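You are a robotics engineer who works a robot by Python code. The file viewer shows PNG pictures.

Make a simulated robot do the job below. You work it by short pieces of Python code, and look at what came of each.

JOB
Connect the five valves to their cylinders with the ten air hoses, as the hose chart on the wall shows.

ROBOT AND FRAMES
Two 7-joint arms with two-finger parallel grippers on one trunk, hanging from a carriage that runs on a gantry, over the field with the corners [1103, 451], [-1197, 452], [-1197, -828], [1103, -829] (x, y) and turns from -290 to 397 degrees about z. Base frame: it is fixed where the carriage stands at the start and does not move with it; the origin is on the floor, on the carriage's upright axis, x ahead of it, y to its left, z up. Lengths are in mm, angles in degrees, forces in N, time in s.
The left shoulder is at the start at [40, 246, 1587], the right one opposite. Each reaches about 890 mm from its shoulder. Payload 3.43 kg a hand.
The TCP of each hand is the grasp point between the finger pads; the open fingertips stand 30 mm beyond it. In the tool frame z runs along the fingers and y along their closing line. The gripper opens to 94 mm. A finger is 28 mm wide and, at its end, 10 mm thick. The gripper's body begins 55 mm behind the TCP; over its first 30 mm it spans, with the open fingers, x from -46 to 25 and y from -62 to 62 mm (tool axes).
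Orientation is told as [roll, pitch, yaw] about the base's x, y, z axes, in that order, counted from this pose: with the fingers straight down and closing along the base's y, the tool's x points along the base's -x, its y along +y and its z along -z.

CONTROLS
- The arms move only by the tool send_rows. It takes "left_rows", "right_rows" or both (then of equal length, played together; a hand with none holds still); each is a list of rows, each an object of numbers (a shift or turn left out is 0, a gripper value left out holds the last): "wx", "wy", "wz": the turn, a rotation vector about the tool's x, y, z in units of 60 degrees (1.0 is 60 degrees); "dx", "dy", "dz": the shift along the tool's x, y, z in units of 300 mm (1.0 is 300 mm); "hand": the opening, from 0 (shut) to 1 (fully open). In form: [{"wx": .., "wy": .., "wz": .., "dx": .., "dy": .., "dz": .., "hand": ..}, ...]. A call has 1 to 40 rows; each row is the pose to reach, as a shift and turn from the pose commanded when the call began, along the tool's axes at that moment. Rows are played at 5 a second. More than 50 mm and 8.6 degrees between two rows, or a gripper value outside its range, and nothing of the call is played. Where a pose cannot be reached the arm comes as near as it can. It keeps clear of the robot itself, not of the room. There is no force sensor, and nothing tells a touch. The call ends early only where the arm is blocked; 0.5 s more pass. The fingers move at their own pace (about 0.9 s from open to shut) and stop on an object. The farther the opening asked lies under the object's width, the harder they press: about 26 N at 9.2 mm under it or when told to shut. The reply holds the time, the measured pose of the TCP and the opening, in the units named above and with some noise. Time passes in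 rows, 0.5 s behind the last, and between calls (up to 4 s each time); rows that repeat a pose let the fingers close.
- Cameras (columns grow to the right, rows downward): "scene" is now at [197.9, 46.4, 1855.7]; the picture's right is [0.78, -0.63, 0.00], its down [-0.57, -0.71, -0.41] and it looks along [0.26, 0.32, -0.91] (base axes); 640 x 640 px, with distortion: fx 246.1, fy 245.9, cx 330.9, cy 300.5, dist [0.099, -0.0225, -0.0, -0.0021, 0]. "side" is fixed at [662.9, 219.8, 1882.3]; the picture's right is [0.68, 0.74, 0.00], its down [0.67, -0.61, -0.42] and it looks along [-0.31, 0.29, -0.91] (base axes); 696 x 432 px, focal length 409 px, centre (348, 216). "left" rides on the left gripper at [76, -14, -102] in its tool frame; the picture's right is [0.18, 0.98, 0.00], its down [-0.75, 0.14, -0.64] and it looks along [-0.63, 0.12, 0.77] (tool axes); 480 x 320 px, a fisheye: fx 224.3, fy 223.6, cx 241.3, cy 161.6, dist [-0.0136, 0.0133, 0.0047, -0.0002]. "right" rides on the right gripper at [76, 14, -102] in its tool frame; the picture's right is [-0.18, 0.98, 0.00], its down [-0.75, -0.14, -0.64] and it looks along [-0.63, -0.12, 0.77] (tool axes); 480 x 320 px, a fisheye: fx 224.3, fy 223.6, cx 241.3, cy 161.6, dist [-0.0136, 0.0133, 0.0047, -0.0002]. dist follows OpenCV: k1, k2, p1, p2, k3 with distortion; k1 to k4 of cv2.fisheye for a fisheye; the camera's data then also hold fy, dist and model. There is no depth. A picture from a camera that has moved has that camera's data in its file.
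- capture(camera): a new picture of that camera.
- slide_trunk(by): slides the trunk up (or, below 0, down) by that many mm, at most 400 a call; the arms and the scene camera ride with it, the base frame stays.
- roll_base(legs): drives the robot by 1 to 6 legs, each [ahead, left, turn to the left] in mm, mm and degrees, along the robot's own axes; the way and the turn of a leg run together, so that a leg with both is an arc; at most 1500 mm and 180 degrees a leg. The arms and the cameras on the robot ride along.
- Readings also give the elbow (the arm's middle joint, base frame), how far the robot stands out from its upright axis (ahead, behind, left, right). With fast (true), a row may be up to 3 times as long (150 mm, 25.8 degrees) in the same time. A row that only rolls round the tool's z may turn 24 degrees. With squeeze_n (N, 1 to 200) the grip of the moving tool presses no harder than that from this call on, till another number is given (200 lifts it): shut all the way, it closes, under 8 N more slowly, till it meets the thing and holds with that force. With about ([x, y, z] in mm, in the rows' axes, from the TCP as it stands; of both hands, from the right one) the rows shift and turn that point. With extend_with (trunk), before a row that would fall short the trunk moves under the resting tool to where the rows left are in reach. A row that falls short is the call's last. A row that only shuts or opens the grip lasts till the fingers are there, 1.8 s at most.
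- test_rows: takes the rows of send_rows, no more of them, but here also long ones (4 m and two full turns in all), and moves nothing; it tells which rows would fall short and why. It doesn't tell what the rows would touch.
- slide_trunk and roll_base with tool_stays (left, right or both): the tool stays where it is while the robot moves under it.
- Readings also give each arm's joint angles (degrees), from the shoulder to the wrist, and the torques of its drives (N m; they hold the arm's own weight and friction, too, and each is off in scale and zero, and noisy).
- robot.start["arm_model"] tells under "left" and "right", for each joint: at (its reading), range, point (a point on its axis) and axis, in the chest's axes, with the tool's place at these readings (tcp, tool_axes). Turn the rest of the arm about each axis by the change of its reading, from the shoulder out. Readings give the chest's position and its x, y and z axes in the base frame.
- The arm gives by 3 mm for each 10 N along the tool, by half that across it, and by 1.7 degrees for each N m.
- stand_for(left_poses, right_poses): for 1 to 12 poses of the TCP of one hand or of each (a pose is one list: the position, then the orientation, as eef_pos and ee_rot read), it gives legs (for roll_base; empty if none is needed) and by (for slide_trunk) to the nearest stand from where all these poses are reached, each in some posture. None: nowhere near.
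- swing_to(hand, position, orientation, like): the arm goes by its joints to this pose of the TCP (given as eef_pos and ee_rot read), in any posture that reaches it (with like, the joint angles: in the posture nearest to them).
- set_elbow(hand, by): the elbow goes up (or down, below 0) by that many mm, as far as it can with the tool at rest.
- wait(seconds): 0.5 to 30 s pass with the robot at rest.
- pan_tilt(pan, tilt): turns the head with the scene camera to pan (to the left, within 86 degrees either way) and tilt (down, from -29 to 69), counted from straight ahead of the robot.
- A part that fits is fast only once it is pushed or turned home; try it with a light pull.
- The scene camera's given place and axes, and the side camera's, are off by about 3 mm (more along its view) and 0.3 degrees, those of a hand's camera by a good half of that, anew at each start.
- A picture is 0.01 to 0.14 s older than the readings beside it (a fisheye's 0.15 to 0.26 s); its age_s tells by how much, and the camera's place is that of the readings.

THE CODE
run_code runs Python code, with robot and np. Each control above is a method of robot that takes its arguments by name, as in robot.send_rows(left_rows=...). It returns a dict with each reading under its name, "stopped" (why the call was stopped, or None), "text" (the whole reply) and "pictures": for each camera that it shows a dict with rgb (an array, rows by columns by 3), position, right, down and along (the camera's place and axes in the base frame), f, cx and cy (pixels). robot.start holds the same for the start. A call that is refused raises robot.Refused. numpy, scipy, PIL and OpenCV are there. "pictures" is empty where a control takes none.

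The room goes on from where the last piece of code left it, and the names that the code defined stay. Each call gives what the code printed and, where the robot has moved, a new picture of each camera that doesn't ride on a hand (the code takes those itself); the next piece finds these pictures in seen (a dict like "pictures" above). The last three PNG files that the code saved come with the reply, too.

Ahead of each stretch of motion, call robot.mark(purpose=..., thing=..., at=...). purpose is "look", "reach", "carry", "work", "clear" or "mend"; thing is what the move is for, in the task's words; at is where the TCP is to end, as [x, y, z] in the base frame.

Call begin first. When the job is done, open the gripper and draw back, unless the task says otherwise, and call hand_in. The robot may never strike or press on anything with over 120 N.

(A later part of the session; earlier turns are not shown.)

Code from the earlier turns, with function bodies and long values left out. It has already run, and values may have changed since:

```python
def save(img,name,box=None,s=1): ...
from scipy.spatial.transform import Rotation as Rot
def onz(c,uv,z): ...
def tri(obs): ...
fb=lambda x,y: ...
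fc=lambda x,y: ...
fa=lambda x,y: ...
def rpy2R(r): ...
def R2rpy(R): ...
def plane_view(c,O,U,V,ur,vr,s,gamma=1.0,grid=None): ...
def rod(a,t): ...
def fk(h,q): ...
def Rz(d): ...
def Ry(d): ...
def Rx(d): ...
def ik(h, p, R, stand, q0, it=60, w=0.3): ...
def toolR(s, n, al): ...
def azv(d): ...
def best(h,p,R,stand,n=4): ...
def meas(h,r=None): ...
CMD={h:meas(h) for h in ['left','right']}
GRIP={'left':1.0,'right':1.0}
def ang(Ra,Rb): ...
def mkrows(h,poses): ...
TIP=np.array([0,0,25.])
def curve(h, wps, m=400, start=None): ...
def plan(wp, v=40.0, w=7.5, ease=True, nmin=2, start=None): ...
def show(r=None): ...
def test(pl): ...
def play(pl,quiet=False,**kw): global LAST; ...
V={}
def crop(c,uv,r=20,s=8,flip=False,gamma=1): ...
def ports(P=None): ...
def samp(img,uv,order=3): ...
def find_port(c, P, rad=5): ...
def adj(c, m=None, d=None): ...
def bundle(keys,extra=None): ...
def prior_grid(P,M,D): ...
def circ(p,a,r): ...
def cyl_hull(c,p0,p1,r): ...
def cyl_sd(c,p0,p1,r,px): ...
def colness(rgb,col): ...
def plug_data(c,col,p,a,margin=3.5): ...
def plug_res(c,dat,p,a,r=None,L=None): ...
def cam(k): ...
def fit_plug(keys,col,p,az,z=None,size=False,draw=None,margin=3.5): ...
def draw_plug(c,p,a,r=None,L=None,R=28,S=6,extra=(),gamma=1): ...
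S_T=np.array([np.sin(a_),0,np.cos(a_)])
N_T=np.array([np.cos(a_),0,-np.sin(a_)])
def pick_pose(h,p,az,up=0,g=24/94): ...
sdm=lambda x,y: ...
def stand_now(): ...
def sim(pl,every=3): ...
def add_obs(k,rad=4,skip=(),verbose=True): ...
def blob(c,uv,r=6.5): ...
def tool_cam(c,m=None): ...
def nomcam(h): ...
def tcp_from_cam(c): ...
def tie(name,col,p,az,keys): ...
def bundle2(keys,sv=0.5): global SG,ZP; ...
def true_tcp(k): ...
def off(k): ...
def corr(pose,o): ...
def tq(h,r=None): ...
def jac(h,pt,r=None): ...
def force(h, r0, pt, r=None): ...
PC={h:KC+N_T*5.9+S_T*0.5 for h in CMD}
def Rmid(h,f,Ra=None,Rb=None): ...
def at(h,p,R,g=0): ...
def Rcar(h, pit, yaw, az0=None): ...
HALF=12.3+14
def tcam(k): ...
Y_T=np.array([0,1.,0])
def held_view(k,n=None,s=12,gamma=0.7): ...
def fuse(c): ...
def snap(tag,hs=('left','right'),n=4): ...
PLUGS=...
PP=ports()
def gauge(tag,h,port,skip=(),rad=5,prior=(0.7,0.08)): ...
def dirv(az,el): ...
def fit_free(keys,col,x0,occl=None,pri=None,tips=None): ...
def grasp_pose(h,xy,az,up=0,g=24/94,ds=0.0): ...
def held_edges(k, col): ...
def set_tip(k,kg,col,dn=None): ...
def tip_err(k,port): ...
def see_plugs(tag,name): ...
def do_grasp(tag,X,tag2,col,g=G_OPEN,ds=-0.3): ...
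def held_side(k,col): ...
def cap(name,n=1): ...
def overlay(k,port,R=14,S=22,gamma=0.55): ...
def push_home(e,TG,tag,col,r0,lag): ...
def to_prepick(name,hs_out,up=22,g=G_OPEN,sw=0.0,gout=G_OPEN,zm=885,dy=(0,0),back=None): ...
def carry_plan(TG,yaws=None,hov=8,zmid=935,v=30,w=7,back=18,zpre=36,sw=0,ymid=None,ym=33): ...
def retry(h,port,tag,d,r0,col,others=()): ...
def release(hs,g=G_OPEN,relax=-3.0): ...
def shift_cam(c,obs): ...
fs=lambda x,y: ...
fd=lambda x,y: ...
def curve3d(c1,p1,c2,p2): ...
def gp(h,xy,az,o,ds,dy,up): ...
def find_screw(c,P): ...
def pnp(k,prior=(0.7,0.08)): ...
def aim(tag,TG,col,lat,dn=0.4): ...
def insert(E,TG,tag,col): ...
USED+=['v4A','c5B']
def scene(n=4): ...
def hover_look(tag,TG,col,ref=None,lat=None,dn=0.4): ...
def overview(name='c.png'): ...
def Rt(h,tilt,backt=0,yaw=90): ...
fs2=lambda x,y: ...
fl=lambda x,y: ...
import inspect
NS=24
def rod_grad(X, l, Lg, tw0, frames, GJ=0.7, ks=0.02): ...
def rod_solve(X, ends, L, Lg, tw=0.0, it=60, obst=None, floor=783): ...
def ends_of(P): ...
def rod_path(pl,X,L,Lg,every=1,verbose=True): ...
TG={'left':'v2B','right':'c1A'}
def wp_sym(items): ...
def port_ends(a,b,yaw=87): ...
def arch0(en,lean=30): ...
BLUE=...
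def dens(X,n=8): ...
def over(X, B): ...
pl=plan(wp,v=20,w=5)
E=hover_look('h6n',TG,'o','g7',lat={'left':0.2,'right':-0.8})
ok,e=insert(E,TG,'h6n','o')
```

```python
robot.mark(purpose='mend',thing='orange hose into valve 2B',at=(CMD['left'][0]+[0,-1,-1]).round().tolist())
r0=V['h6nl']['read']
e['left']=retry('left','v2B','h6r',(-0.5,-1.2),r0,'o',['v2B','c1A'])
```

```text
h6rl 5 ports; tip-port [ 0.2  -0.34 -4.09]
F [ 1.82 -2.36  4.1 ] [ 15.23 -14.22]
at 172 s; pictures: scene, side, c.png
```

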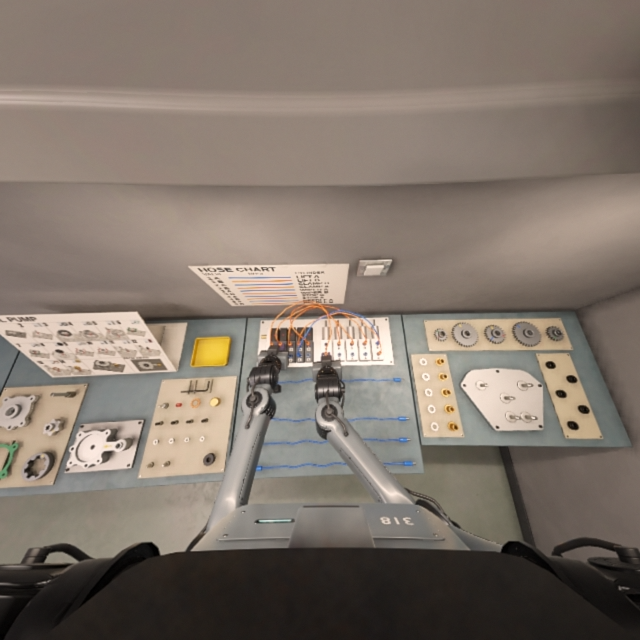

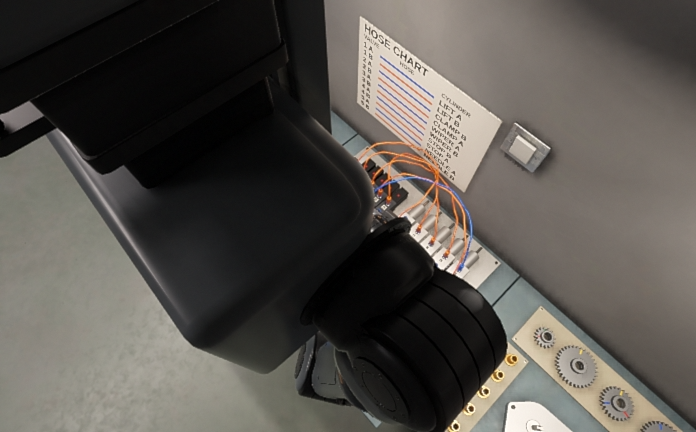

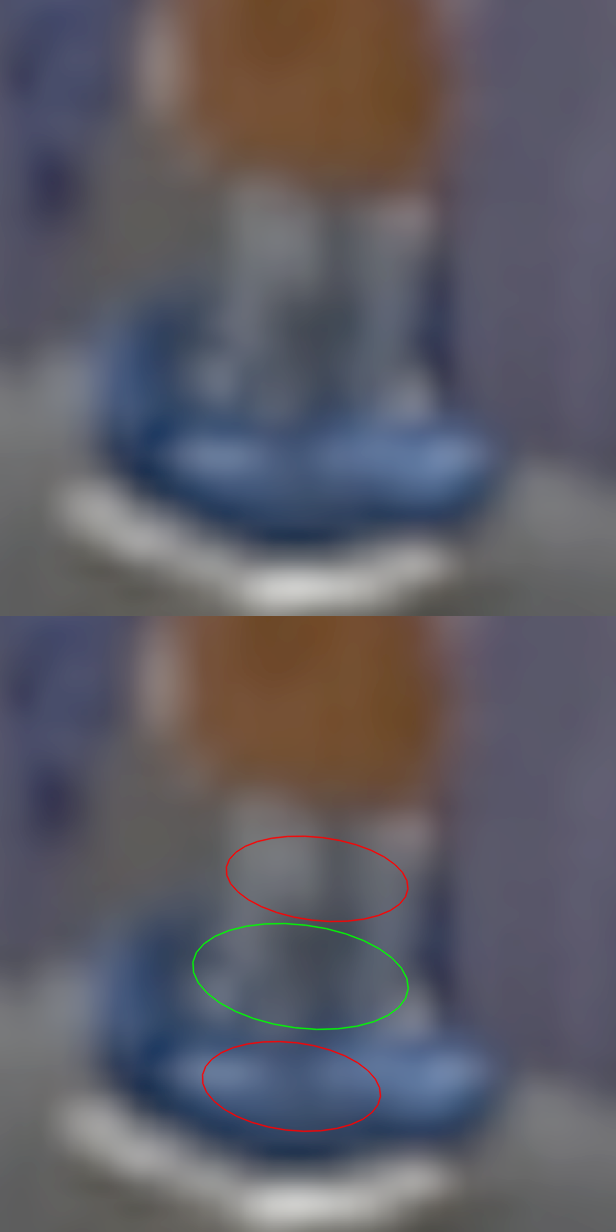

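```python
robot.mark(purpose='work',thing='orange hose into valve 2B and CLAMP A',at=(CMD['right'][0]+[0,0,-10]).round().tolist())
ok=push_home(e,TG,'h6n','o',r0,{'left':2.0,'right':1.9})
```

```text
h6nbl 4 ports; tip-port [  0.17  -0.23 -12.78]
   F [ 1.71 -5.87 16.28]
h6nbr 6 ports; tip-port [ -0.18   0.03 -12.88]
   F [ 1.92 -5.55 16.04]
h6ncl 5 ports; tip-port [  0.13  -0.37 -12.89]
   F [ 1.04 -0.97 -4.31] edges [ 14.82 -14.22]
h6ncr 6 ports; tip-port [ -0.    -0.1  -12.78]
   F [-0.38 -0.85 -4.89] edges [ 15.88 -14.03]
left pos [243.3 643.9 872.9] meas-cmd [-0.08  0.43 -2.71] rot [-0.52 -0.3  -0.13] w 10.4 q [-21.  -7.  -2.  88.   5. -32.  -9.]
right pos [415.  603.9 871.4] meas-cmd [-0.82 -1.23 -5.34] rot [-0.29 -0.18  0.39] w 10.6 q [-14.  -9. -38.  74.  35. -28.  -1.]
t 174.2 chest [422.7, 265.9, 1525.4] stopped None
ok True
at 174 s; pictures: scene, side, a.png
```

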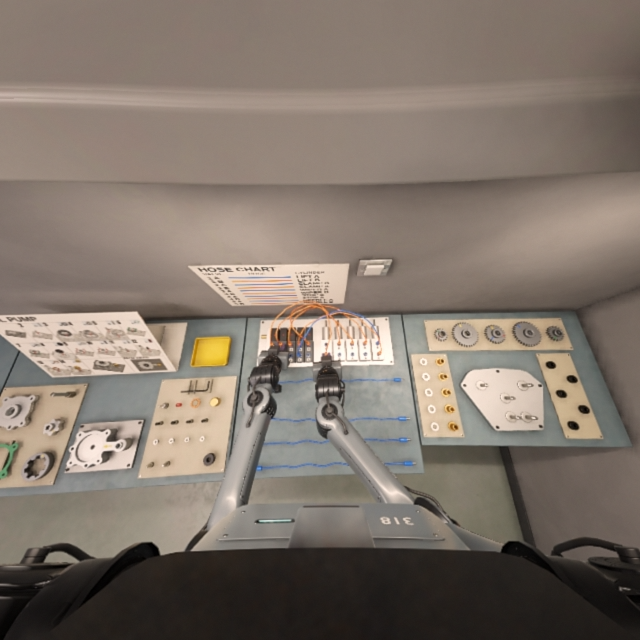

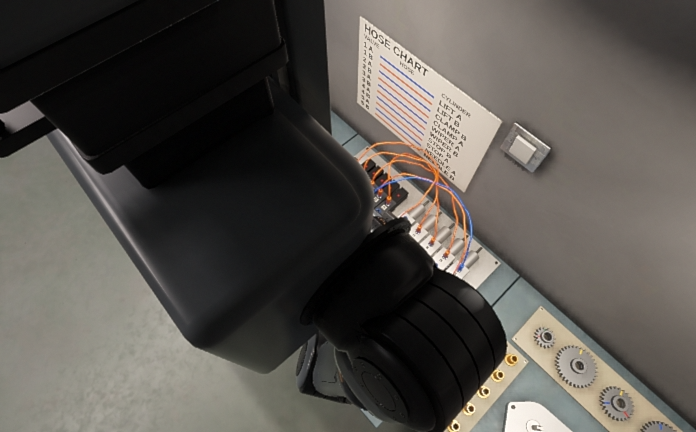

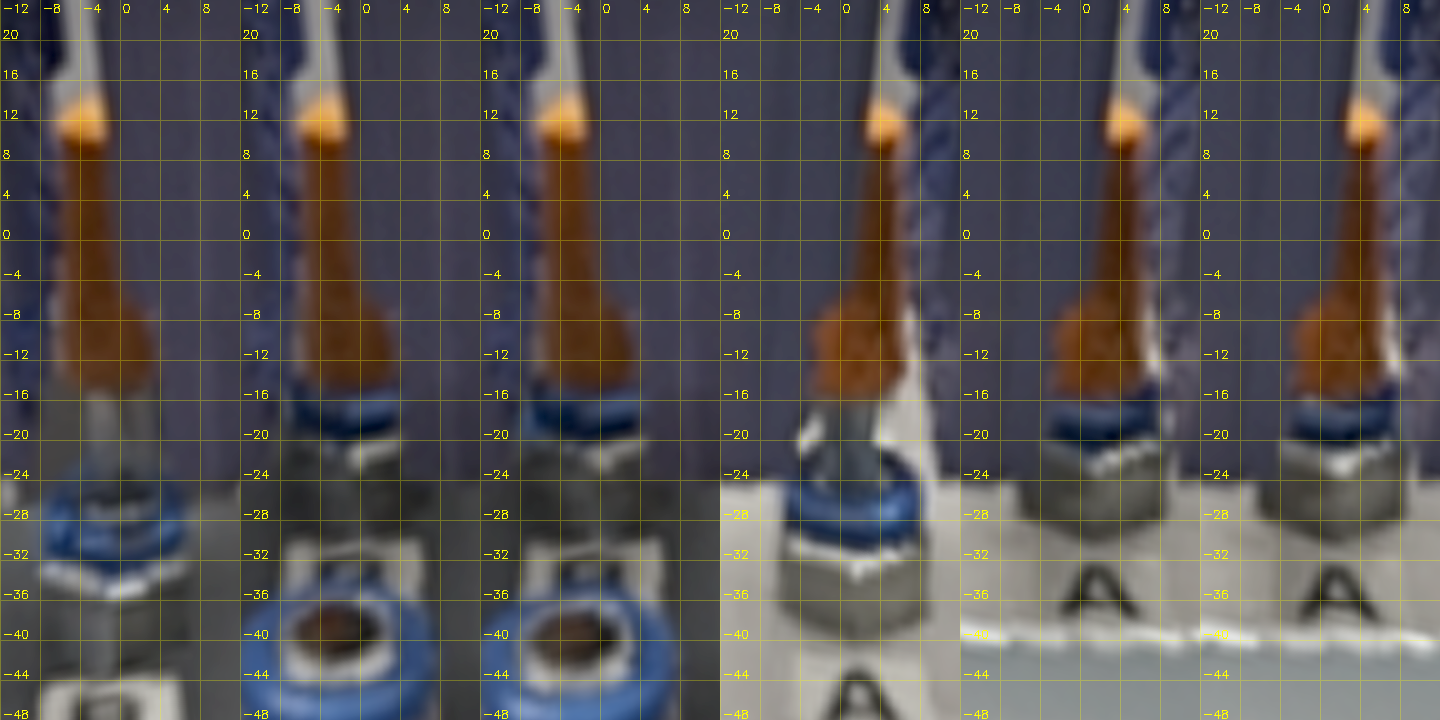

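```python
USED+=['v2B','c1A']; print(USED); print({k:np.round(v,1).tolist() for k,v in PLUGS.items()})
C0=dict(CMD)
for h in CMD: CMD[h]=(C0[h][0]+[0,0,-3],C0[h][1])
G0=dict(GRIP)
for h in GRIP: GRIP[h]=20/94
pl=to_prepick('b1',['left','right'],g=24/94,gout=20/94,dy=(-2,-2))
CMD.update(C0); GRIP.update(G0)
sim(pl,2); r=test(pl)
```

```text
['v3B', 'c4B', 'c3B', 'v5B', 'v1B', 'c2B', 'v4B', 'c5A', 'v4A', 'c5B', 'v2B', 'c1A']
{'o1L': [136.5, 568.5], 'o1R': [643.0, 568.5], 'b1L': [180.7, 535.7], 'b1R': [686.9, 535.7], 'o2L': [138.4, 504.5], 'o2R': [643.0, 502.5], 'b2L': [190.5, 486.0], 'b2R': [696.8, 494.8], 'o3L': [136.4, 437.1], 'o3R': [642.5, 437.1], 'b3L': [181.8, 417.0], 'b3R': [686.4, 404.0], 'o4L': [130.6, 373.7], 'o4R': [636.8, 375.1], 'b4L': [174.4, 339.4], 'b4R': [680.1, 339.2], 'o5L': [136.1, 305.2], 'o5R': [642.1, 305.3], 'b5L': [180.4, 271.9], 'b5R': [686.0, 272.2]}
left 0 tcp [243. 639. 880.] q [-23.  -4.  -5.  90.   7. -32.  -6.] e 0.0 m 19 elbow [ 202.  211. 1202.] w5 [ 238.  458. 1066.] w6 [ 238.  530. 1035.]
left 2 tcp [235. 602. 903.] q [-28.   4. -10.  99.   5. -39.  -1.] e 0.0 m 27 elbow [ 156.  179. 1213.] w5 [ 212.  430. 1090.] w6 [ 222.  503. 1065.]
left 4 tcp [223. 586. 908.] q [-28.  11. -10. 102.  -8. -48.   2.] e 0.0 m 34 elbow [ 112.  187. 1216.] w5 [ 172.  442. 1104.] w6 [ 200.  511. 1081.]
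left 6 tcp [213. 577. 910.] q [-24.  15.  -8. 102. -25. -56.   5.] e 0.0 m 38 elbow [  91.  207. 1214.] w5 [ 142.  469. 1115.] w6 [ 188.  528. 1092.]
left 8 tcp [204. 570. 912.] q [-20.  16.  -6. 100. -41. -65.   7.] e 0.0 m 39 elbow [  87.  232. 1207.] w5 [ 127.  501. 1122.] w6 [ 186.  547. 1100.]
left 10 tcp [197. 562. 913.] q [-16.  15.  -5.  98. -53. -74.   5.] e 0.0 m 31 elbow [  94.  255. 1201.] w5 [ 128.  527. 1124.] w6 [ 195.  562. 1103.]
left 12 tcp [193. 553. 911.] q [-13.  18. -14.  96. -51. -82.   2.] e 0.0 m 33 elbow [  80.  273. 1202.] w5 [ 153.  537. 1121.] w6 [ 223.  563. 1098.]
left 14 tcp [192. 545. 895.] q [ -6.  23. -31.  91. -45. -89.   3.] e 0.0 m 26 elbow [  62.  310. 1206.] w5 [ 191.  542. 1102.] w6 [ 262.  557. 1072.]
left 16 tcp [193. 538. 872.] q [  4.  22. -48.  80. -40. -95.   5.] e 0.0 m 20 elbow [  71.  356. 1205.] w5 [ 233.  545. 1066.] w6 [ 301.  548. 1028.]
left 18 tcp [195. 534. 845.] q [ 12.  16. -63.  63. -35. -99.   6.] e 0.0 m 16 elbow [ 113.  397. 1202.] w5 [ 277.  543. 1021.] w6 [337. 538. 971.]
left 20 tcp [196. 532. 831.] q [ 16.  10. -70.  51. -33. -99.   6.] e 0.0 m 16 elbow [ 148.  415. 1202.] w5 [298. 541. 996.] w6 [352. 532. 940.]
right 0 tcp [416. 601. 881.] q [-14.  -7. -41.  76.  37. -30.   1.] e 0.0 m 16 elbow [ 608.  242. 1196.] w5 [ 426.  421. 1070.] w6 [ 422.  492. 1036.]
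right 2 tcp [438. 572. 904.] q [-17.   2. -47.  88.  37. -40.  -0.] e 0.0 m 25 elbow [ 659.  224. 1194.] w5 [ 461.  400. 1090.] w6 [ 451.  473. 1065.]
right 4 tcp [478. 564. 908.] q [-16.  11. -43.  96.  22. -52.   0.] e 0.0 m 34 elbow [ 714.  226. 1196.] w5 [ 528.  418. 1099.] w6 [ 501.  489. 1081.]
right 6 tcp [517. 561. 910.] q [-17.  15. -34. 100.   0. -61.   1.] e 0.0 m 38 elbow [ 737.  227. 1200.] w5 [ 585.  449. 1109.] w6 [ 542.  512. 1092.]
right 8 tcp [555. 559. 912.] q [-17.  13. -23. 100. -21. -70.  -1.] e 0.0 m 36 elbow [ 732.  231. 1198.] w5 [ 627.  482. 1116.] w6 [ 573.  537. 1100.]
right 10 tcp [592. 557. 913.] q [-15.  11. -16.  98. -35. -78.  -7.] e 0.0 m 34 elbow [ 725.  244. 1194.] w5 [ 653.  508. 1118.] w6 [ 594.  556. 1103.]
right 12 tcp [623. 551. 911.] q [-11.  16. -21.  96. -37. -85.  -9.] e 0.0 m 30 elbow [ 750.  264. 1197.] w5 [ 657.  522. 1117.] w6 [ 592.  561. 1098.]
right 14 tcp [643. 545. 895.] q [ -4.  22. -36.  90. -34. -90.  -7.] e 0.0 m 25 elbow [ 777.  303. 1203.] w5 [ 641.  531. 1100.] w6 [ 574.  557. 1072.]
right 16 tcp [657. 540. 872.] q [  6.  22. -52.  80. -31. -94.  -3.] e 0.0 m 21 elbow [ 777.  348. 1206.] w5 [ 615.  536. 1067.] w6 [ 549.  550. 1028.]
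right 18 tcp [667. 536. 844.] q [ 14.  17. -66.  63. -29. -97.  -1.] e 0.0 m 18 elbow [ 744.  389. 1206.] w5 [ 584.  537. 1022.] w6 [525. 540. 971.]
right 20 tcp [670. 535. 831.] q [ 17.  12. -73.  52. -27. -97.  -0.] e 0.0 m 18 elbow [ 713.  406. 1205.] w5 [567. 535. 997.] w6 [515. 535. 940.]
21 rows: every row is in reach
at 174 s; pictures: scene, side
```

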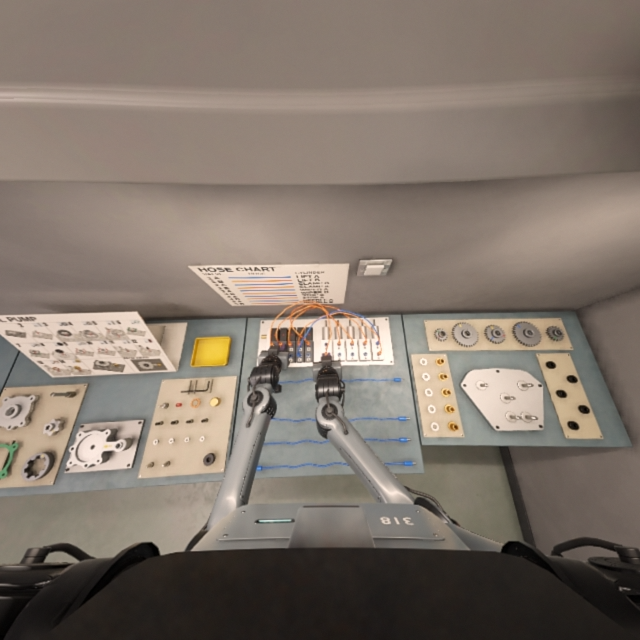

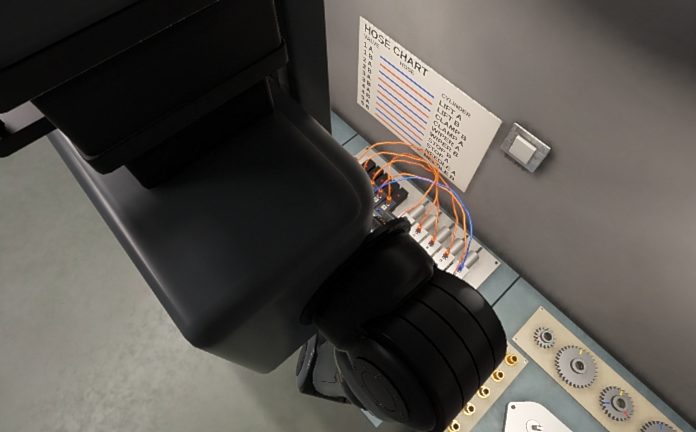

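```python
import types
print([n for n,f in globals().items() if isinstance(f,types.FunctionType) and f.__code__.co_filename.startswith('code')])
print('PC',PC,'S_T',S_T,'N_T',N_T,'Y_T',Y_T,'TIP',TIP)
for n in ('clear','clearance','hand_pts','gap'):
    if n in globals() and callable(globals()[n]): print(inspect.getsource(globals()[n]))
```

```text
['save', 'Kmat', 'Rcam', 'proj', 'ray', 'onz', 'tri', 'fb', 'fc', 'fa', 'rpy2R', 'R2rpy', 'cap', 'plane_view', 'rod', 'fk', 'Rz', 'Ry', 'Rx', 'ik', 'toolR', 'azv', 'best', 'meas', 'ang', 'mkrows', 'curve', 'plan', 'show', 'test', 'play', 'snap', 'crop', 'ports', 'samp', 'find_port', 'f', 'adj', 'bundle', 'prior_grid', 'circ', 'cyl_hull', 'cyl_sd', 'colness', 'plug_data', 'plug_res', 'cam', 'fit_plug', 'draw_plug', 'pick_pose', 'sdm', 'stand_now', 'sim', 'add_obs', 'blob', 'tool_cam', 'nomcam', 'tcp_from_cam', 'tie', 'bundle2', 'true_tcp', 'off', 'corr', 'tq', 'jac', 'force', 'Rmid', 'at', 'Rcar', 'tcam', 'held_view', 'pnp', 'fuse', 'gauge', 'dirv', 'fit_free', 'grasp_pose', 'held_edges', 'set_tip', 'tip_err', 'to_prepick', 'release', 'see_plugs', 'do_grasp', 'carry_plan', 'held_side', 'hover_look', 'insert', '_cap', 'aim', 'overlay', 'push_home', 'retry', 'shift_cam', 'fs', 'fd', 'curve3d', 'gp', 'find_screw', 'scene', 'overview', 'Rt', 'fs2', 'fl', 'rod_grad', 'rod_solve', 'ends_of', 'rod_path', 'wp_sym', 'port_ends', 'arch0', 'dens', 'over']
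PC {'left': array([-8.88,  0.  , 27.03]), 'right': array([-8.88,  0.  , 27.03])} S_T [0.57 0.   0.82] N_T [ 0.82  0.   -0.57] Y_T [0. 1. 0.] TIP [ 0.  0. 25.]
at 174 s; pictures: none, as the robot has not moved
```

```python
def sdbox(P,lo,hi):
    c=(np.array(lo)+hi)/2; s=(np.array(hi)-np.array(lo))/2; q=np.abs(P-c)-s
    return np.linalg.norm(np.maximum(q,0),axis=-1)+np.minimum(q.max(-1),0)
def hand_sd(h,p,R,w,P):
    Q=(P-p)@R; A=Q.copy(); A[:,1]=np.abs(A[:,1]); a=w/2
    d={'tip':sdbox(A,(-14,a,10),(14,a+10,30)),'finger':np.minimum(sdbox(A,(-14,a,-15),(14,a+15,10)),sdbox(A,(-14,a,-55),(14,a+21,-15))),
       'body':sdbox(Q,(-46,-62,-85),(25,62,-55)),'back':sdbox(Q,(-50,-55,-190),(50,55,-85)),'cam':np.linalg.norm(Q-[76,-14 if h=='left' else 14,-102],axis=1)-28}
    return d
HOSE={}
def add_hose(a,b):
    e_=port_ends(a,b); X,th,ev=rod_solve(arch0(e_),e_,474,102,it=300); HOSE[a+b]=X
for a,b in (('v3B','c4B'),('v5B','c3B'),('v1B','c2B'),('v4B','c5A'),('v4A','c5B'),('v2B','c1A')): add_hose(a,b)
def obstacles(skip=()):
    P=[];r=[];nm=[]
    for k,X in HOSE.items():
        d=dens(X[1:-1],5)
        for q in d:
            if any(np.linalg.norm(q[:2]-PP[s][:2])<8 and q[2]<900 for s in skip): continue
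            P.append(q); r.append(2); nm.append('hose '+k)
    for k in PP:
        if k in skip: continue
        for z in (np.arange(836,864,3) if k in USED else [836]): P.append(np.r_[PP[k][:2],z]); r.append(6.5); nm.append(('plug ' if z>840 else 'port ')+k)
    return np.array(P),np.array(r),nm
def clearance(pl,skip=(),lim=15,sub=2):
    P,r,nm=obstacles(skip)
    for h in pl:
        seq=[(CMD[h][0],CMD[h][1],GRIP[h])]+list(pl[h]); worst={}
        for i in range(1,len(seq)):
            for t in np.arange(1,sub+1)/sub:
                p=seq[i-1][0]*(1-t)+seq[i][0]*t; R=seq[i-1][1]@Rot.from_rotvec(Rot.from_matrix(seq[i-1][1].T@seq[i][1]).as_rotvec()*t).as_matrix()
                for part,d in hand_sd(h,p,R,max(seq[i][2]*94,10.5),P).items():
                    d=d-r; j=d.argmin()
                    if d[j]<lim and d[j]<worst.get((part,nm[j]),(99,))[0]: worst[(part,nm[j])]=(round(float(d[j]),1),i-1,P[j].round().tolist())
        print(h,sorted([(v,k) for k,v in worst.items()]))
clearance(pl,skip=['v2B','c1A'],lim=30)
```

```text
left [((6.3, 0, [212.0, 667.0, 860.0]), ('tip', 'plug v1B')), ((9.3, 0, [212.0, 668.0, 876.0]), ('finger', 'hose v1Bc2B')), ((17.6, 1, [212.0, 669.0, 880.0]), ('tip', 'hose v1Bc2B')), ((25.4, 19, [280.0, 627.0, 836.0]), ('body', 'port v3A')), ((29.5, 0, [324.0, 648.0, 921.0]), ('body', 'hose v4Ac5B'))]
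right [((20.1, 18, [616.0, 627.0, 863.0]), ('body', 'plug c5A')), ((22.1, 17, [615.0, 629.0, 887.0]), ('body', 'hose v4Bc5A')), ((22.3, 0, [419.0, 636.0, 897.0]), ('finger', 'hose v2Bc1A')), ((23.1, 0, [419.0, 636.0, 897.0]), ('tip', 'hose v2Bc1A'))]
at 174 s; pictures: none, as the robot has not moved
```

```python
robot.mark(purpose='clear',thing='orange hose in valve 2B and CLAMP A',at=(CMD['right'][0]+[0,0,-3]).round().tolist())
release(['left','right'],20/94)
pl=to_prepick('b1',['left','right'],g=24/94,gout=20/94,dy=(-2,-2))
robot.mark(purpose='reach',thing='blue hose for valve 2A to CLAMP B',at=pl['right'][-1][0].round().tolist())
play(pl)
X=see_plugs('p8','b1')
overview()
```

```text
left pos [196.3 533.3 831.1] meas-cmd [-0.17  1.06  0.5 ] rot [-0.06 -0.    0.18] w 23.4 q [ 15.  12. -72.  53. -20. -99.  -5.]
right pos [670.4 536.3 830.2] meas-cmd [ 0.24  1.69 -0.4 ] rot [-0.06  0.1  -0.08] w 23.6 q [ 16.  13. -76.  54. -13. -98. -12.]
t 180.1 chest [422.8, 265.9, 1525.2] stopped None
p8l [180.49 535.87 786.89 180.5    6.3   24.98] 0.11 vs [180.7 535.7] off [-0.07  1.33  0.75] [-0.08  0.    0.17]
p8r [685.48 535.83 786.89  -0.96   5.99  25.24] 0.09 vs [686.9 535.7] off [ 0.02  1.07 -0.35] [-0.08  0.1  -0.09]
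at 180 s; pictures: scene, side, a.png, c.png
```

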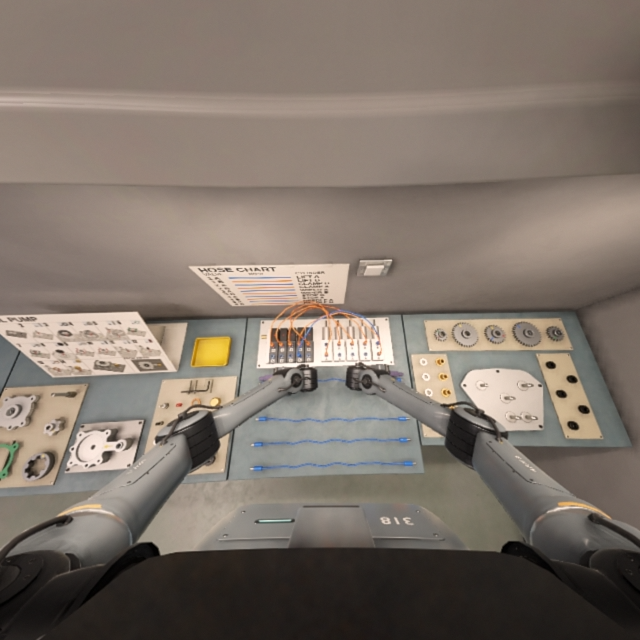

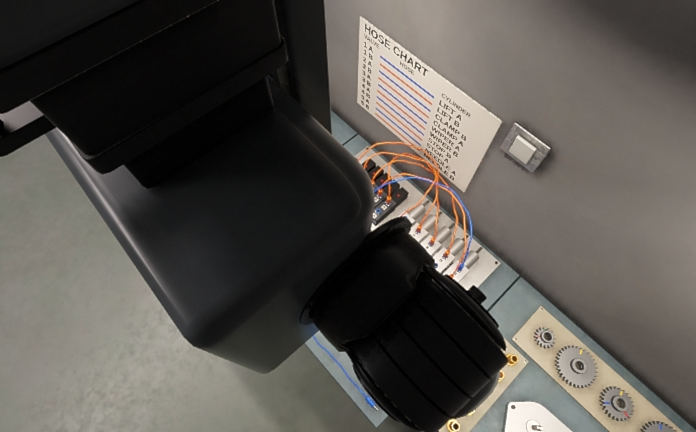

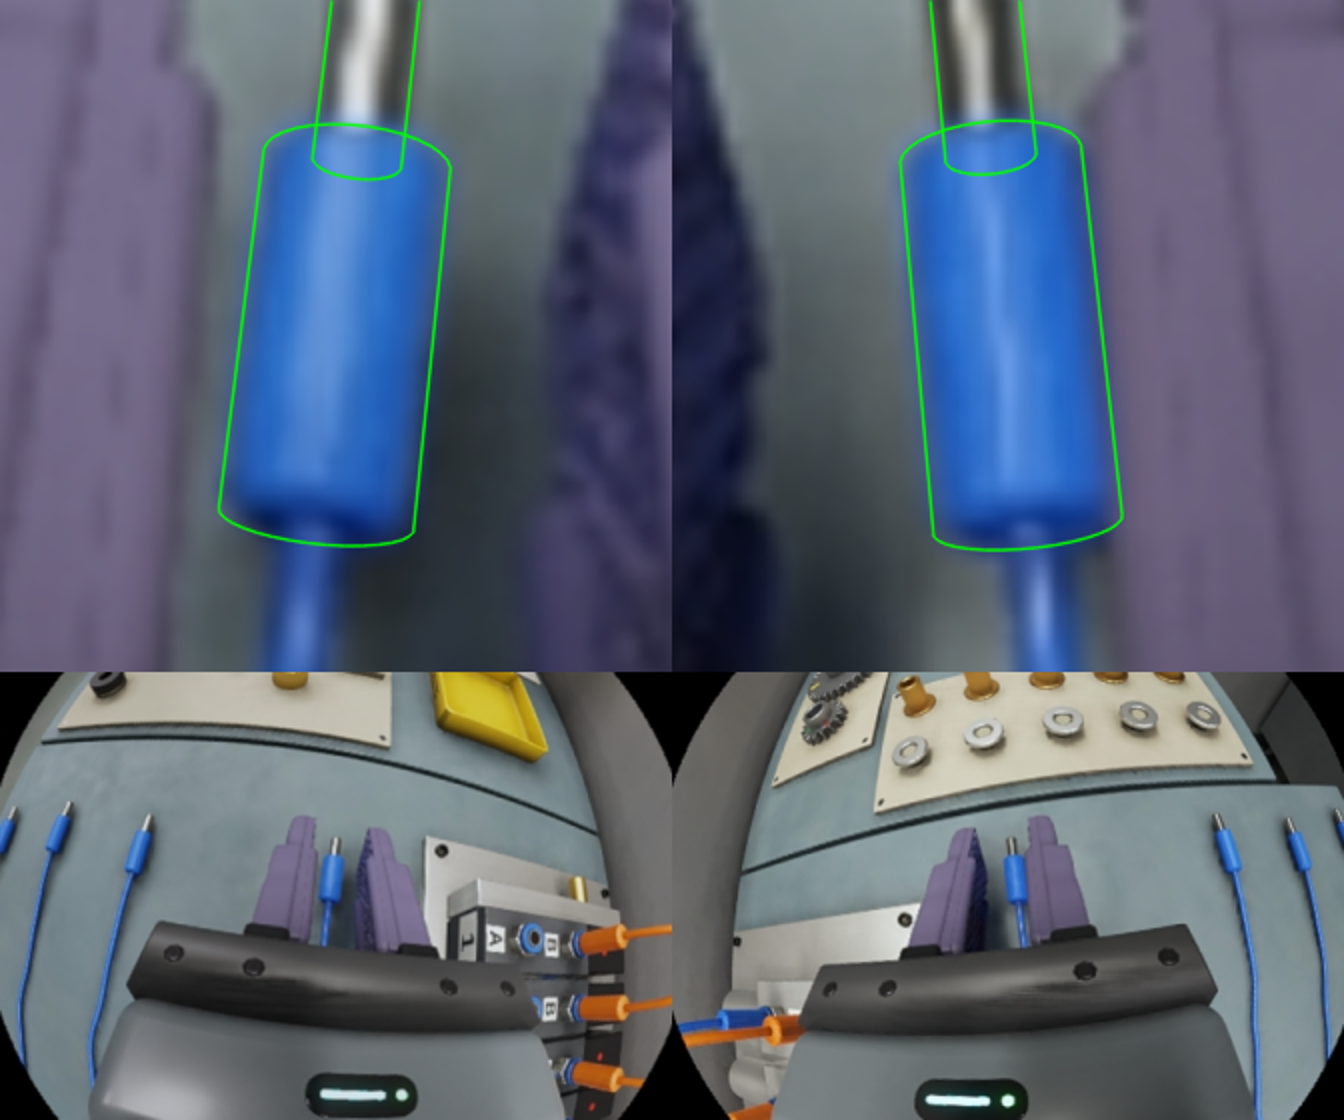

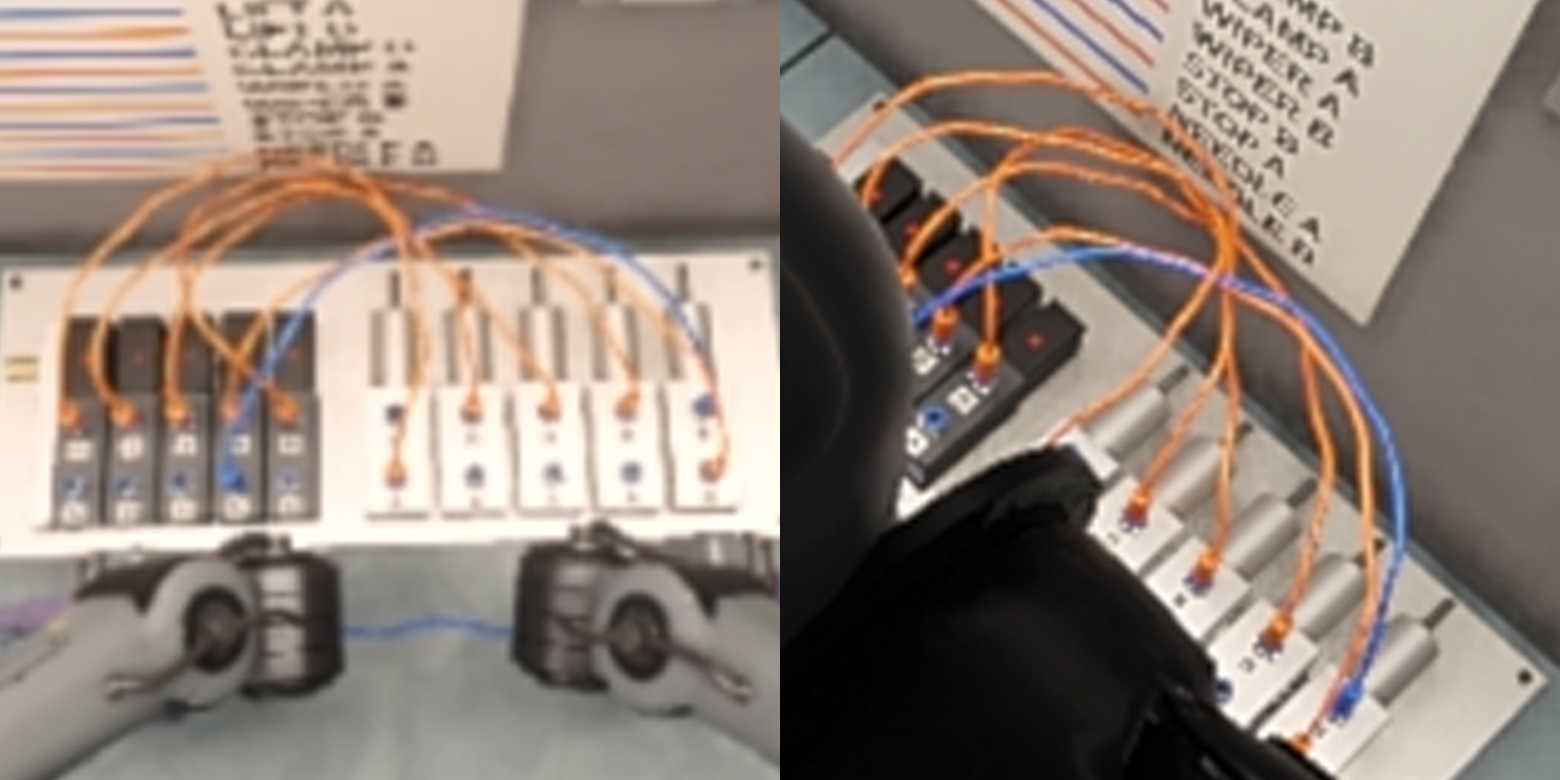

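```python
SC=scene(5); SD=cap('side',5)
s1=np.array([(400,440),(412,405),(422,370),(425,330),(420,285),(408,240)])/6+[325-65,340-65]
d1=(np.array([(1030,460),(1048,440),(1075,415),(1120,390),(1160,362),(1195,320),(1220,280),(1225,250)])-[780,0])/5+[425-78,205-78]
print(curve3d(SC,s1,SD,d1)); print(HOSE['v2Bc1A'][-9:-1].round()); print(HOSE['v1Bc2B'][-7:-1].round())
P,r,nm=obstacles(['c1B'])
for yaw in (20,30,35,40,45,50,55,60,110,120,125,130,140,150):
    for dz in (13.3,HALF+8):
        p,R,_=at('right',PP['c1B']+[0,0,dz],Rcar('right',90,yaw)); o=[]
        for part,d in hand_sd('right',p,R,11,P).items():
            d=d-r
            for n_ in set(np.array(nm)[d<8]): o.append((round(d[np.array(nm)==n_].min(),1),part,str(n_)))
        print(yaw,dz,sorted([(float(a),b,c) for a,b,c in o]))
```

```text
[[array([420., 637., 912.])], [array([427., 653., 935.])], [array([434., 672., 943.])], [array([436., 694., 946.])], [array([434., 720., 954.])], [array([427., 740., 976.])]]
[[425. 729. 937.]
 [428. 709. 936.]
 [428. 690. 933.]
 [426. 671. 927.]
 [423. 654. 918.]
 [420. 640. 904.]
 [417. 630. 887.]
 [416. 627. 868.]]
[[446. 723. 939.]
 [454. 706. 931.]
 [460. 691. 920.]
 [463. 678. 905.]
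 [465. 670. 887.]
 [466. 667. 868.]]
20 13.3 [(-7.4, 'finger', 'hose v1Bc2B'), (-3.6, 'body', 'hose v5Bc3B'), (2.4, 'back', 'hose v5Bc3B'), (5.0, 'finger', 'plug c2B'), (5.4, 'finger', 'hose v2Bc1A'), (5.7, 'body', 'hose v1Bc2B')]
20 34.3 [(-3.0, 'finger', 'hose v1Bc2B'), (-0.1, 'finger', 'hose v2Bc1A'), (4.9, 'body', 'hose v5Bc3B')]
30 13.3 [(-2.1, 'finger', 'hose v1Bc2B'), (-0.1, 'finger', 'hose v2Bc1A'), (0.3, 'body', 'hose v5Bc3B'), (3.1, 'finger', 'plug c2B'), (7.6, 'finger', 'plug c1A')]
30 34.3 [(-3.1, 'finger', 'hose v2Bc1A'), (3.5, 'finger', 'hose v1Bc2B'), (8.0, 'body', 'hose v5Bc3B')]
35 13.3 [(-2.2, 'finger', 'hose v2Bc1A'), (1.4, 'finger', 'hose v1Bc2B'), (3.1, 'body', 'hose v5Bc3B'), (4.0, 'finger', 'plug c2B'), (5.8, 'finger', 'plug c1A')]
35 34.3 [(-4.4, 'finger', 'hose v2Bc1A'), (7.0, 'finger', 'hose v1Bc2B')]
40 13.3 [(-4.0, 'finger', 'hose v2Bc1A'), (3.6, 'finger', 'plug c1A'), (4.9, 'finger', 'hose v1Bc2B'), (5.9, 'finger', 'plug c2B')]
40 34.3 [(-5.6, 'finger', 'hose v2Bc1A')]
45 13.3 [(-5.6, 'finger', 'hose v2Bc1A'), (1.3, 'finger', 'plug c1A'), (6.3, 'tip', 'plug c1A')]
45 34.3 [(-6.7, 'finger', 'hose v2Bc1A')]
50 13.3 [(-6.6, 'finger', 'hose v2Bc1A'), (-1.3, 'finger', 'plug c1A'), (3.9, 'tip', 'plug c1A')]
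50 34.3 [(-8.0, 'finger', 'hose v2Bc1A'), (6.6, 'tip', 'hose v2Bc1A'), (7.9, 'tip', 'plug c1A')]
55 13.3 [(-7.5, 'finger', 'hose v2Bc1A'), (-4.1, 'finger', 'plug c1A'), (2.1, 'tip', 'plug c1A')]
55 34.3 [(-8.7, 'finger', 'hose v2Bc1A'), (4.7, 'tip', 'hose v2Bc1A'), (7.5, 'tip', 'plug c1A')]
60 13.3 [(-8.3, 'finger', 'hose v2Bc1A'), (-5.1, 'finger', 'plug c1A'), (1.1, 'tip', 'plug c1A')]
60 34.3 [(-9.5, 'finger', 'hose v2Bc1A'), (3.8, 'tip', 'hose v2Bc1A'), (7.6, 'tip', 'plug c1A')]
110 13.3 [(-8.6, 'finger', 'hose v2Bc1A'), (-2.7, 'finger', 'plug c1A'), (2.6, 'tip', 'plug c1A')]
110 34.3 [(-9.3, 'finger', 'hose v2Bc1A'), (5.2, 'tip', 'hose v2Bc1A')]
120 13.3 [(-7.0, 'finger', 'hose v2Bc1A'), (-5.1, 'finger', 'plug c1A'), (1.1, 'tip', 'plug c1A'), (3.2, 'body', 'hose v4Ac5B')]
120 34.3 [(-5.4, 'finger', 'hose v2Bc1A'), (4.0, 'tip', 'hose v2Bc1A'), (7.6, 'tip', 'plug c1A')]
125 13.3 [(-6.0, 'finger', 'hose v2Bc1A'), (-4.1, 'finger', 'plug c1A'), (-0.9, 'body', 'hose v4Ac5B'), (2.1, 'tip', 'plug c1A')]
125 34.3 [(-3.9, 'finger', 'hose v2Bc1A'), (4.6, 'body', 'hose v4Ac5B'), (5.5, 'tip', 'hose v2Bc1A'), (7.5, 'tip', 'plug c1A')]
130 13.3 [(-6.4, 'body', 'hose v4Ac5B'), (-4.6, 'finger', 'hose v2Bc1A'), (-1.3, 'finger', 'plug c1A'), (3.9, 'tip', 'plug c1A')]
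130 34.3 [(-2.6, 'finger', 'hose v2Bc1A'), (0.4, 'body', 'hose v4Ac5B'), (7.6, 'tip', 'hose v2Bc1A'), (7.9, 'tip', 'plug c1A')]
140 13.3 [(-12.6, 'body', 'hose v4Ac5B'), (-1.0, 'finger', 'hose v2Bc1A'), (1.3, 'body', 'hose v5Bc3B'), (3.6, 'finger', 'plug c1A'), (4.6, 'body', 'hose v4Bc5A'), (7.7, 'back', 'hose v4Ac5B')]
140 34.3 [(-5.1, 'body', 'hose v4Ac5B'), (0.6, 'finger', 'hose v2Bc1A')]
150 13.3 [(-13.0, 'body', 'hose v4Ac5B'), (-7.0, 'body', 'hose v4Bc5A'), (-6.0, 'body', 'hose v5Bc3B'), (3.3, 'back', 'hose v4Ac5B'), (4.4, 'finger', 'hose v2Bc1A'), (7.6, 'finger', 'plug c1A')]
150 34.3 [(-9.1, 'body', 'hose v4Ac5B'), (3.6, 'finger', 'hose v2Bc1A'), (3.9, 'body', 'hose v4Bc5A'), (6.3, 'body', 'hose v5Bc3B')]
at 180 s; pictures: none, as the robot has not moved
```

```python
HOSE['v2Bc1A'][-9:-1]=[(427,740,972),(434,716,954),(436,694,946),(434,672,943),(427,653,935),(420,637,912),(417,629,890),(416,627,868)]
HOSE['v4Ac5B']=np.vstack([BLUE[:1],BLUE,BLUE[-1:]])
def lying(en):
    t=np.linspace(0,1,NS+3)[:,None]; X=en['left'][0]*(1-t)+en['right'][0]*t; X[:,2]=783; X[:,1]+=2*np.sin(np.pi*t[:,0]); return X
def report(out,every=1):
    for i,X in enumerate(out):
        if i%every and i<len(out)-1: continue
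        o=[(k,x[0],x[1]) for k,B in HOSE.items() for x in over(X,B[1:-1]) if x[1]<12]
        print(i,X[1].round(),X[-2].round(),'mid',X[13].round(),o)
G={h:grasp_pose(h,X[h][:2],X[h][3],0,0,1.3) for h in X}
def carry2(TG,start,yaws,zt=990,via=None,v=27,w=6.5,yb=(520,535),sp=(450,330)):
    c0={h:start[h][0]+start[h][1]@PC[h] for h in TG}; P={h:PP[TG[h]] for h in TG}
    m0=(c0['left']+c0['right'])/2; m1=(P['left']+P['right'])/2; s1=P['right'][0]-P['left'][0]; wp={}
    for h in TG:
        sg=1 if h=='left' else -1; yw=yaws[h]; R4=Rcar(h,88,yw*0.97); n4=R4@N_T; n4[2]=0
        y2=m0[1]+(yb[0]-m0[1])*0.6; 
        wp[h]=[at(h,c0[h]+[sg*5,-2,30],Rcar(h,10,0)),
               at(h,[m0[0]*0.75+m1[0]*0.25-sg*sp[0]/2,y2,zt-65],Rcar(h,45,min(25,yw*0.6))),
               at(h,[m0[0]*0.35+m1[0]*0.65-sg*max(sp[1],s1+60)/2,yb[1],zt],Rcar(h,72,min(50,yw*0.9)))]
        wp[h]+=[at(h,q,R_) for q,R_ in via[h]] if via and h in via else [at(h,P[h]+n4*28+[-sg*8,0,HALF+78],R4),at(h,P[h]+n4*6+[0,0,HALF+28],Rcar(h,90,yw))]
        wp[h].append(at(h,P[h]+[0,0,HALF+8],Rcar(h,90,yw)))
    return wp,plan(wp,v=v,w=w,start=start)
TG={'left':'v2A','right':'c1B'}
via={'right':[((478,605,960),Rcar('right',88,38)),((455,637,892),Rcar('right',90,38))]}
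wp,pl=carry2(TG,G,{'left':50,'right':38},via=via)
out=rod_path(pl,lying(ends_of(G)),483,102,verbose=False); report(out)
C0=dict(CMD); CMD.update({h:G[h][:2] for h in G}); clearance(pl,skip=list(TG.values()),lim=12); CMD.update(C0)
sim(pl)
```

```text
0 [192. 536. 792.] [674. 536. 792.] mid [433. 540. 783.] []
1 [195. 535. 807.] [672. 535. 807.] mid [433. 519. 783.] []
2 [196. 533. 828.] [668. 533. 828.] mid [432. 533. 784.] []
3 [196. 532. 849.] [663. 532. 849.] mid [429. 535. 799.] []
4 [195. 531. 867.] [657. 531. 867.] mid [426. 540. 814.] []
5 [194. 530. 883.] [651. 530. 883.] mid [422. 547. 829.] []
6 [193. 529. 899.] [644. 529. 899.] mid [418. 557. 845.] []
7 [192. 529. 914.] [636. 529. 914.] mid [414. 568. 863.] []
8 [190. 530. 929.] [628. 529. 929.] mid [409. 581. 883.] []
9 [190. 531. 944.] [616. 530. 944.] mid [403. 597. 904.] []
10 [192. 532. 960.] [600. 531. 960.] mid [395. 615. 926.] []
11 [194. 533. 976.] [582. 532. 976.] mid [387. 634. 950.] []
12 [198. 535. 989.] [562. 534. 989.] mid [378. 651. 974.] []
13 [202. 536. 999.] [540. 536. 999.] mid [369. 665. 999.] []
14 [ 206.  542. 1000.] [ 520.  542. 1001.] mid [ 361.  679. 1018.] []
15 [210. 564. 990.] [503. 562. 995.] mid [ 356.  703. 1027.] []
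16 [214. 587. 976.] [491. 583. 986.] mid [ 352.  726. 1029.] []
17 [219. 605. 960.] [479. 604. 973.] mid [ 348.  746. 1024.] []
18 [227. 613. 943.] [470. 616. 952.] mid [ 345.  760. 1006.] []
19 [235. 618. 927.] [465. 625. 927.] mid [344. 770. 986.] []
20 [242. 622. 910.] [456. 636. 905.] mid [338. 781. 964.] [('v5Bc3B', [373.0, 776.0, 965.0], -8), ('v4Ac5B', [425.0, 734.0, 971.0], 6)]
21 [245. 625. 897.] [438. 652. 894.] mid [321. 794. 948.] [('v3Bc4B', [386.0, 775.0, 954.0], 0), ('v5Bc3B', [378.0, 781.0, 953.0], -22), ('v1Bc2B', [301.0, 789.0, 949.0], 1), ('v1Bc2B', [321.0, 794.0, 948.0], 0), ('v1Bc2B', [341.0, 795.0, 949.0], 1), ('v4Bc5A', [413.0, 743.0, 958.0], 2), ('v4Ac5B', [419.0, 732.0, 958.0], -8), ('v2Bc1A', [435.0, 678.0, 940.0], -3)]
22 [246. 627. 891.] [421. 663. 889.] mid [301. 799. 947.] [('v3Bc4B', [379.0, 774.0, 955.0], 1), ('v5Bc3B', [376.0, 778.0, 954.0], -20), ('v1Bc2B', [341.0, 797.0, 949.0], 1), ('v4Bc5A', [403.0, 739.0, 955.0], 0), ('v4Ac5B', [409.0, 725.0, 954.0], -14)]
23 [246. 627. 889.] [416. 667. 889.] mid [293. 799. 950.] [('v3Bc4B', [375.0, 772.0, 957.0], 4), ('v5Bc3B', [372.0, 775.0, 957.0], -16), ('v1Bc2B', [335.0, 797.0, 953.0], 5), ('v4Bc5A', [399.0, 737.0, 956.0], 2), ('v4Ac5B', [405.0, 723.0, 953.0], -16)]
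left []
right [((-1.3, 23, [421.0, 640.0, 917.0]), ('finger', 'hose v2Bc1A')), ((8.5, 21, [466.0, 667.0, 863.0]), ('tip', 'plug c2B')), ((10.2, 23, [416.0, 627.0, 863.0]), ('tip', 'plug c1A'))]
left 0 tcp [197. 536. 814.] q [ 16.  10. -73.  48. -19. -94.  -5.] e 0.0 m 21 elbow [ 152.  414. 1202.] w5 [298. 530. 986.] w6 [349. 537. 928.]
left 3 tcp [193. 531. 872.] q [  4.  25. -54.  83. -26. -95.  -7.] e 0.0 m 20 elbow [  59.  355. 1209.] w5 [ 239.  522. 1065.] w6 [ 305.  535. 1025.]
left 6 tcp [185. 527. 920.] q [-14.  23. -27. 101. -27. -93. -15.] e 0.0 m 22 elbow [  55.  268. 1211.] w5 [ 188.  502. 1121.] w6 [ 252.  541. 1098.]
left 9 tcp [178. 524. 963.] q [-27.   6.  -0. 113. -29. -90. -29.] e 0.0 m 25 elbow [ 139.  190. 1210.] w5 [ 155.  470. 1160.] w6 [ 196.  535. 1152.]
left 12 tcp [ 184.  523. 1004.] q [-30. -20.  20. 123. -30. -85. -46.] e 0.0 m 3 elbow [ 278.  173. 1232.] w5 [ 158.  427. 1190.] w6 [ 163.  505. 1192.]
left 15 tcp [195. 549. 998.] q [-10. -23.  48. 130. -17. -86. -87.] e 388.6 m 0 elbow [ 288.  272. 1206.] w5 [  69.  448. 1255.] w6 [  27.  509. 1278.]
left 18 tcp [212. 596. 948.] q [   4.  -23.   57.  128.    8.  -82. -117.] e 555.5 m 0 elbow [ 287.  349. 1205.] w5 [  44.  483. 1272.] w6 [ -26.  507. 1295.]
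left 21 tcp [230. 608. 902.] q [   6.  -23.   62.  126.    1.  -76. -113.] e 646.1 m 0 elbow [ 286.  360. 1206.] w5 [  32.  476. 1263.] w6 [ -37.  504. 1287.]
left 23 tcp [231. 610. 894.] q [  5. -23.  69. 116. -32. -73. -83.] e 518.6 m 0 elbow [ 284.  347. 1204.] w5 [  20.  453. 1202.] w6 [ -27.  514. 1218.]
right 0 tcp [670. 536. 814.] q [ 17.  11. -76.  49. -13. -93. -12.] e 0.0 m 22 elbow [ 708.  403. 1203.] w5 [566. 521. 986.] w6 [517. 538. 928.]
right 3 tcp [665. 531. 872.] q [  6.  26. -58.  83. -18. -94. -16.] e 0.0 m 21 elbow [ 795.  345. 1212.] w5 [ 617.  511. 1065.] w6 [ 553.  535. 1025.]
right 6 tcp [652. 527. 920.] q [-10.  24. -34. 100. -18. -93. -22.] e 0.0 m 22 elbow [ 790.  266. 1208.] w5 [ 644.  494. 1119.] w6 [ 585.  540. 1098.]
right 9 tcp [629. 525. 963.] q [-23.  11. -14. 111. -18. -91. -33.] e 0.0 m 24 elbow [ 723.  197. 1205.] w5 [ 652.  469. 1158.] w6 [ 610.  535. 1152.]
right 12 tcp [ 577.  524. 1004.] q [-31.  -2.  -7. 121. -17. -86. -39.] e 0.0 m 21 elbow [ 648.  155. 1218.] w5 [ 628.  437. 1189.] w6 [ 601.  510. 1192.]
right 15 tcp [ 521.  549. 1003.] q [-33. -18.   2. 118. -31. -70. -37.] e 0.0 m 5 elbow [ 565.  153. 1237.] w5 [ 612.  426. 1173.] w6 [ 587.  500. 1175.]
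right 18 tcp [488. 602. 957.] q [-22.  -4.  -6. 102. -33. -53. -19.] e 0.0 m 19 elbow [ 638.  202. 1201.] w5 [ 618.  474. 1122.] w6 [ 572.  537. 1115.]
right 21 tcp [456. 638. 899.] q [-11.   0. -16.  84. -24. -42. -17.] e 0.0 m 23 elbow [ 662.  262. 1187.] w5 [ 591.  513. 1074.] w6 [ 541.  571. 1054.]
right 23 tcp [434. 653. 894.] q [ -7.   1. -22.  79. -21. -40. -14.] e 0.0 m 24 elbow [ 665.  288. 1185.] w5 [ 571.  531. 1071.] w6 [ 520.  586. 1049.]
at 180 s; pictures: none, as the robot has not moved
```

```python
for h in X: X[h][1]-=0.6
robot.mark(purpose='reach',thing='blue hose for valve 2A to CLAMP B',at=G['right'][0].round().tolist())
okg=do_grasp('p8',X,'g8','b',g=24/94,ds=1.3); print(okg)
save(np.hstack([held_view(k) for k in ('g7l','g8l','g7r','g8r')]),'a.png')
for yl,zt in ((50,975),(70,975)):
    wp,pl=carry2(TG,CMD,{'left':yl,'right':38},via={'right':[((478,605,955),Rcar('right',88,38)),((455,637,892),Rcar('right',90,38))]},zt=zt,yb=(520,545))
    out=rod_path(pl,lying(ends_of(CMD)),483,102,verbose=False); report(out[8:])
    clearance(pl,skip=list(TG.values()),lim=12); r=test(pl)
```

```text
left pos [196.8 536.3 809.2] meas-cmd [0.49 2.22 0.6 ] rot [-0.02  0.   -0.11] w 10.5 q [ 17.   7. -74.  43. -18. -93.  -5.]
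right pos [670.7 534.5 807.7] meas-cmd [ 0.98  0.08 -0.6 ] rot [-0.08 -0.1   0.17] w 10.8 q [ 17.   8. -77.  44. -12. -92. -12.]
t 182.1 chest [422.9, 266.3, 1525.2] stopped None
left force [1.29 1.53 4.01] dq6 0.48 tcp z 809.87 edges [ 14.95 -15.51]
right force [-1.1  -0.02  5.48] dq6 0.79 tcp z 808.12 edges [ 15.16 -15.09]
True
Traceback (most recent call last):
  File "code93", line 6, in <module>
    wp,pl=carry2(TG,CMD,{'left':yl,'right':38},via={'right':[((478,605,955),Rcar('right',88,38)),((455,637,892),Rcar('right',90,38))]},zt=zt,yb=(520,545))
          ~~~~~~^^^^^^^^^^^^^^^^^^^^^^^^^^^^^^^^^^^^^^^^^^^^^^^^^^^^^^^^^^^^^^^^^^^^^^^^^^^^^^^^^^^^^^^^^^^^^^^^^^^^^^^^^^^^^^^^^^^^^^^^^^^^^^^^^^^^^^^^^^
  File "code92", line 22, in carry2
    return wp,plan(wp,v=v,w=w,start=start)
              ~~~~^^^^^^^^^^^^^^^^^^^^^^^^
  File "code6", line 27, in plan
    hs=list(wp); C={h:curve(h,wp[h],start=(start or {}).get(h)) for h in hs}; n=len(wp[hs[0]])
                      ~~~~~^^^^^^^^^^^^^^^^^^^^^^^^^^^^^^^^^^^^
  File "code6", line 22, in curve
    P=np.array([np.asarray(w[0],float)+w[1]@TIP for w in W]); G=np.array([w[2] for w in W],float)
                                                                          ~^^^
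IndexError: tuple index out of range
at 182 s; pictures: scene, side, a.png
```

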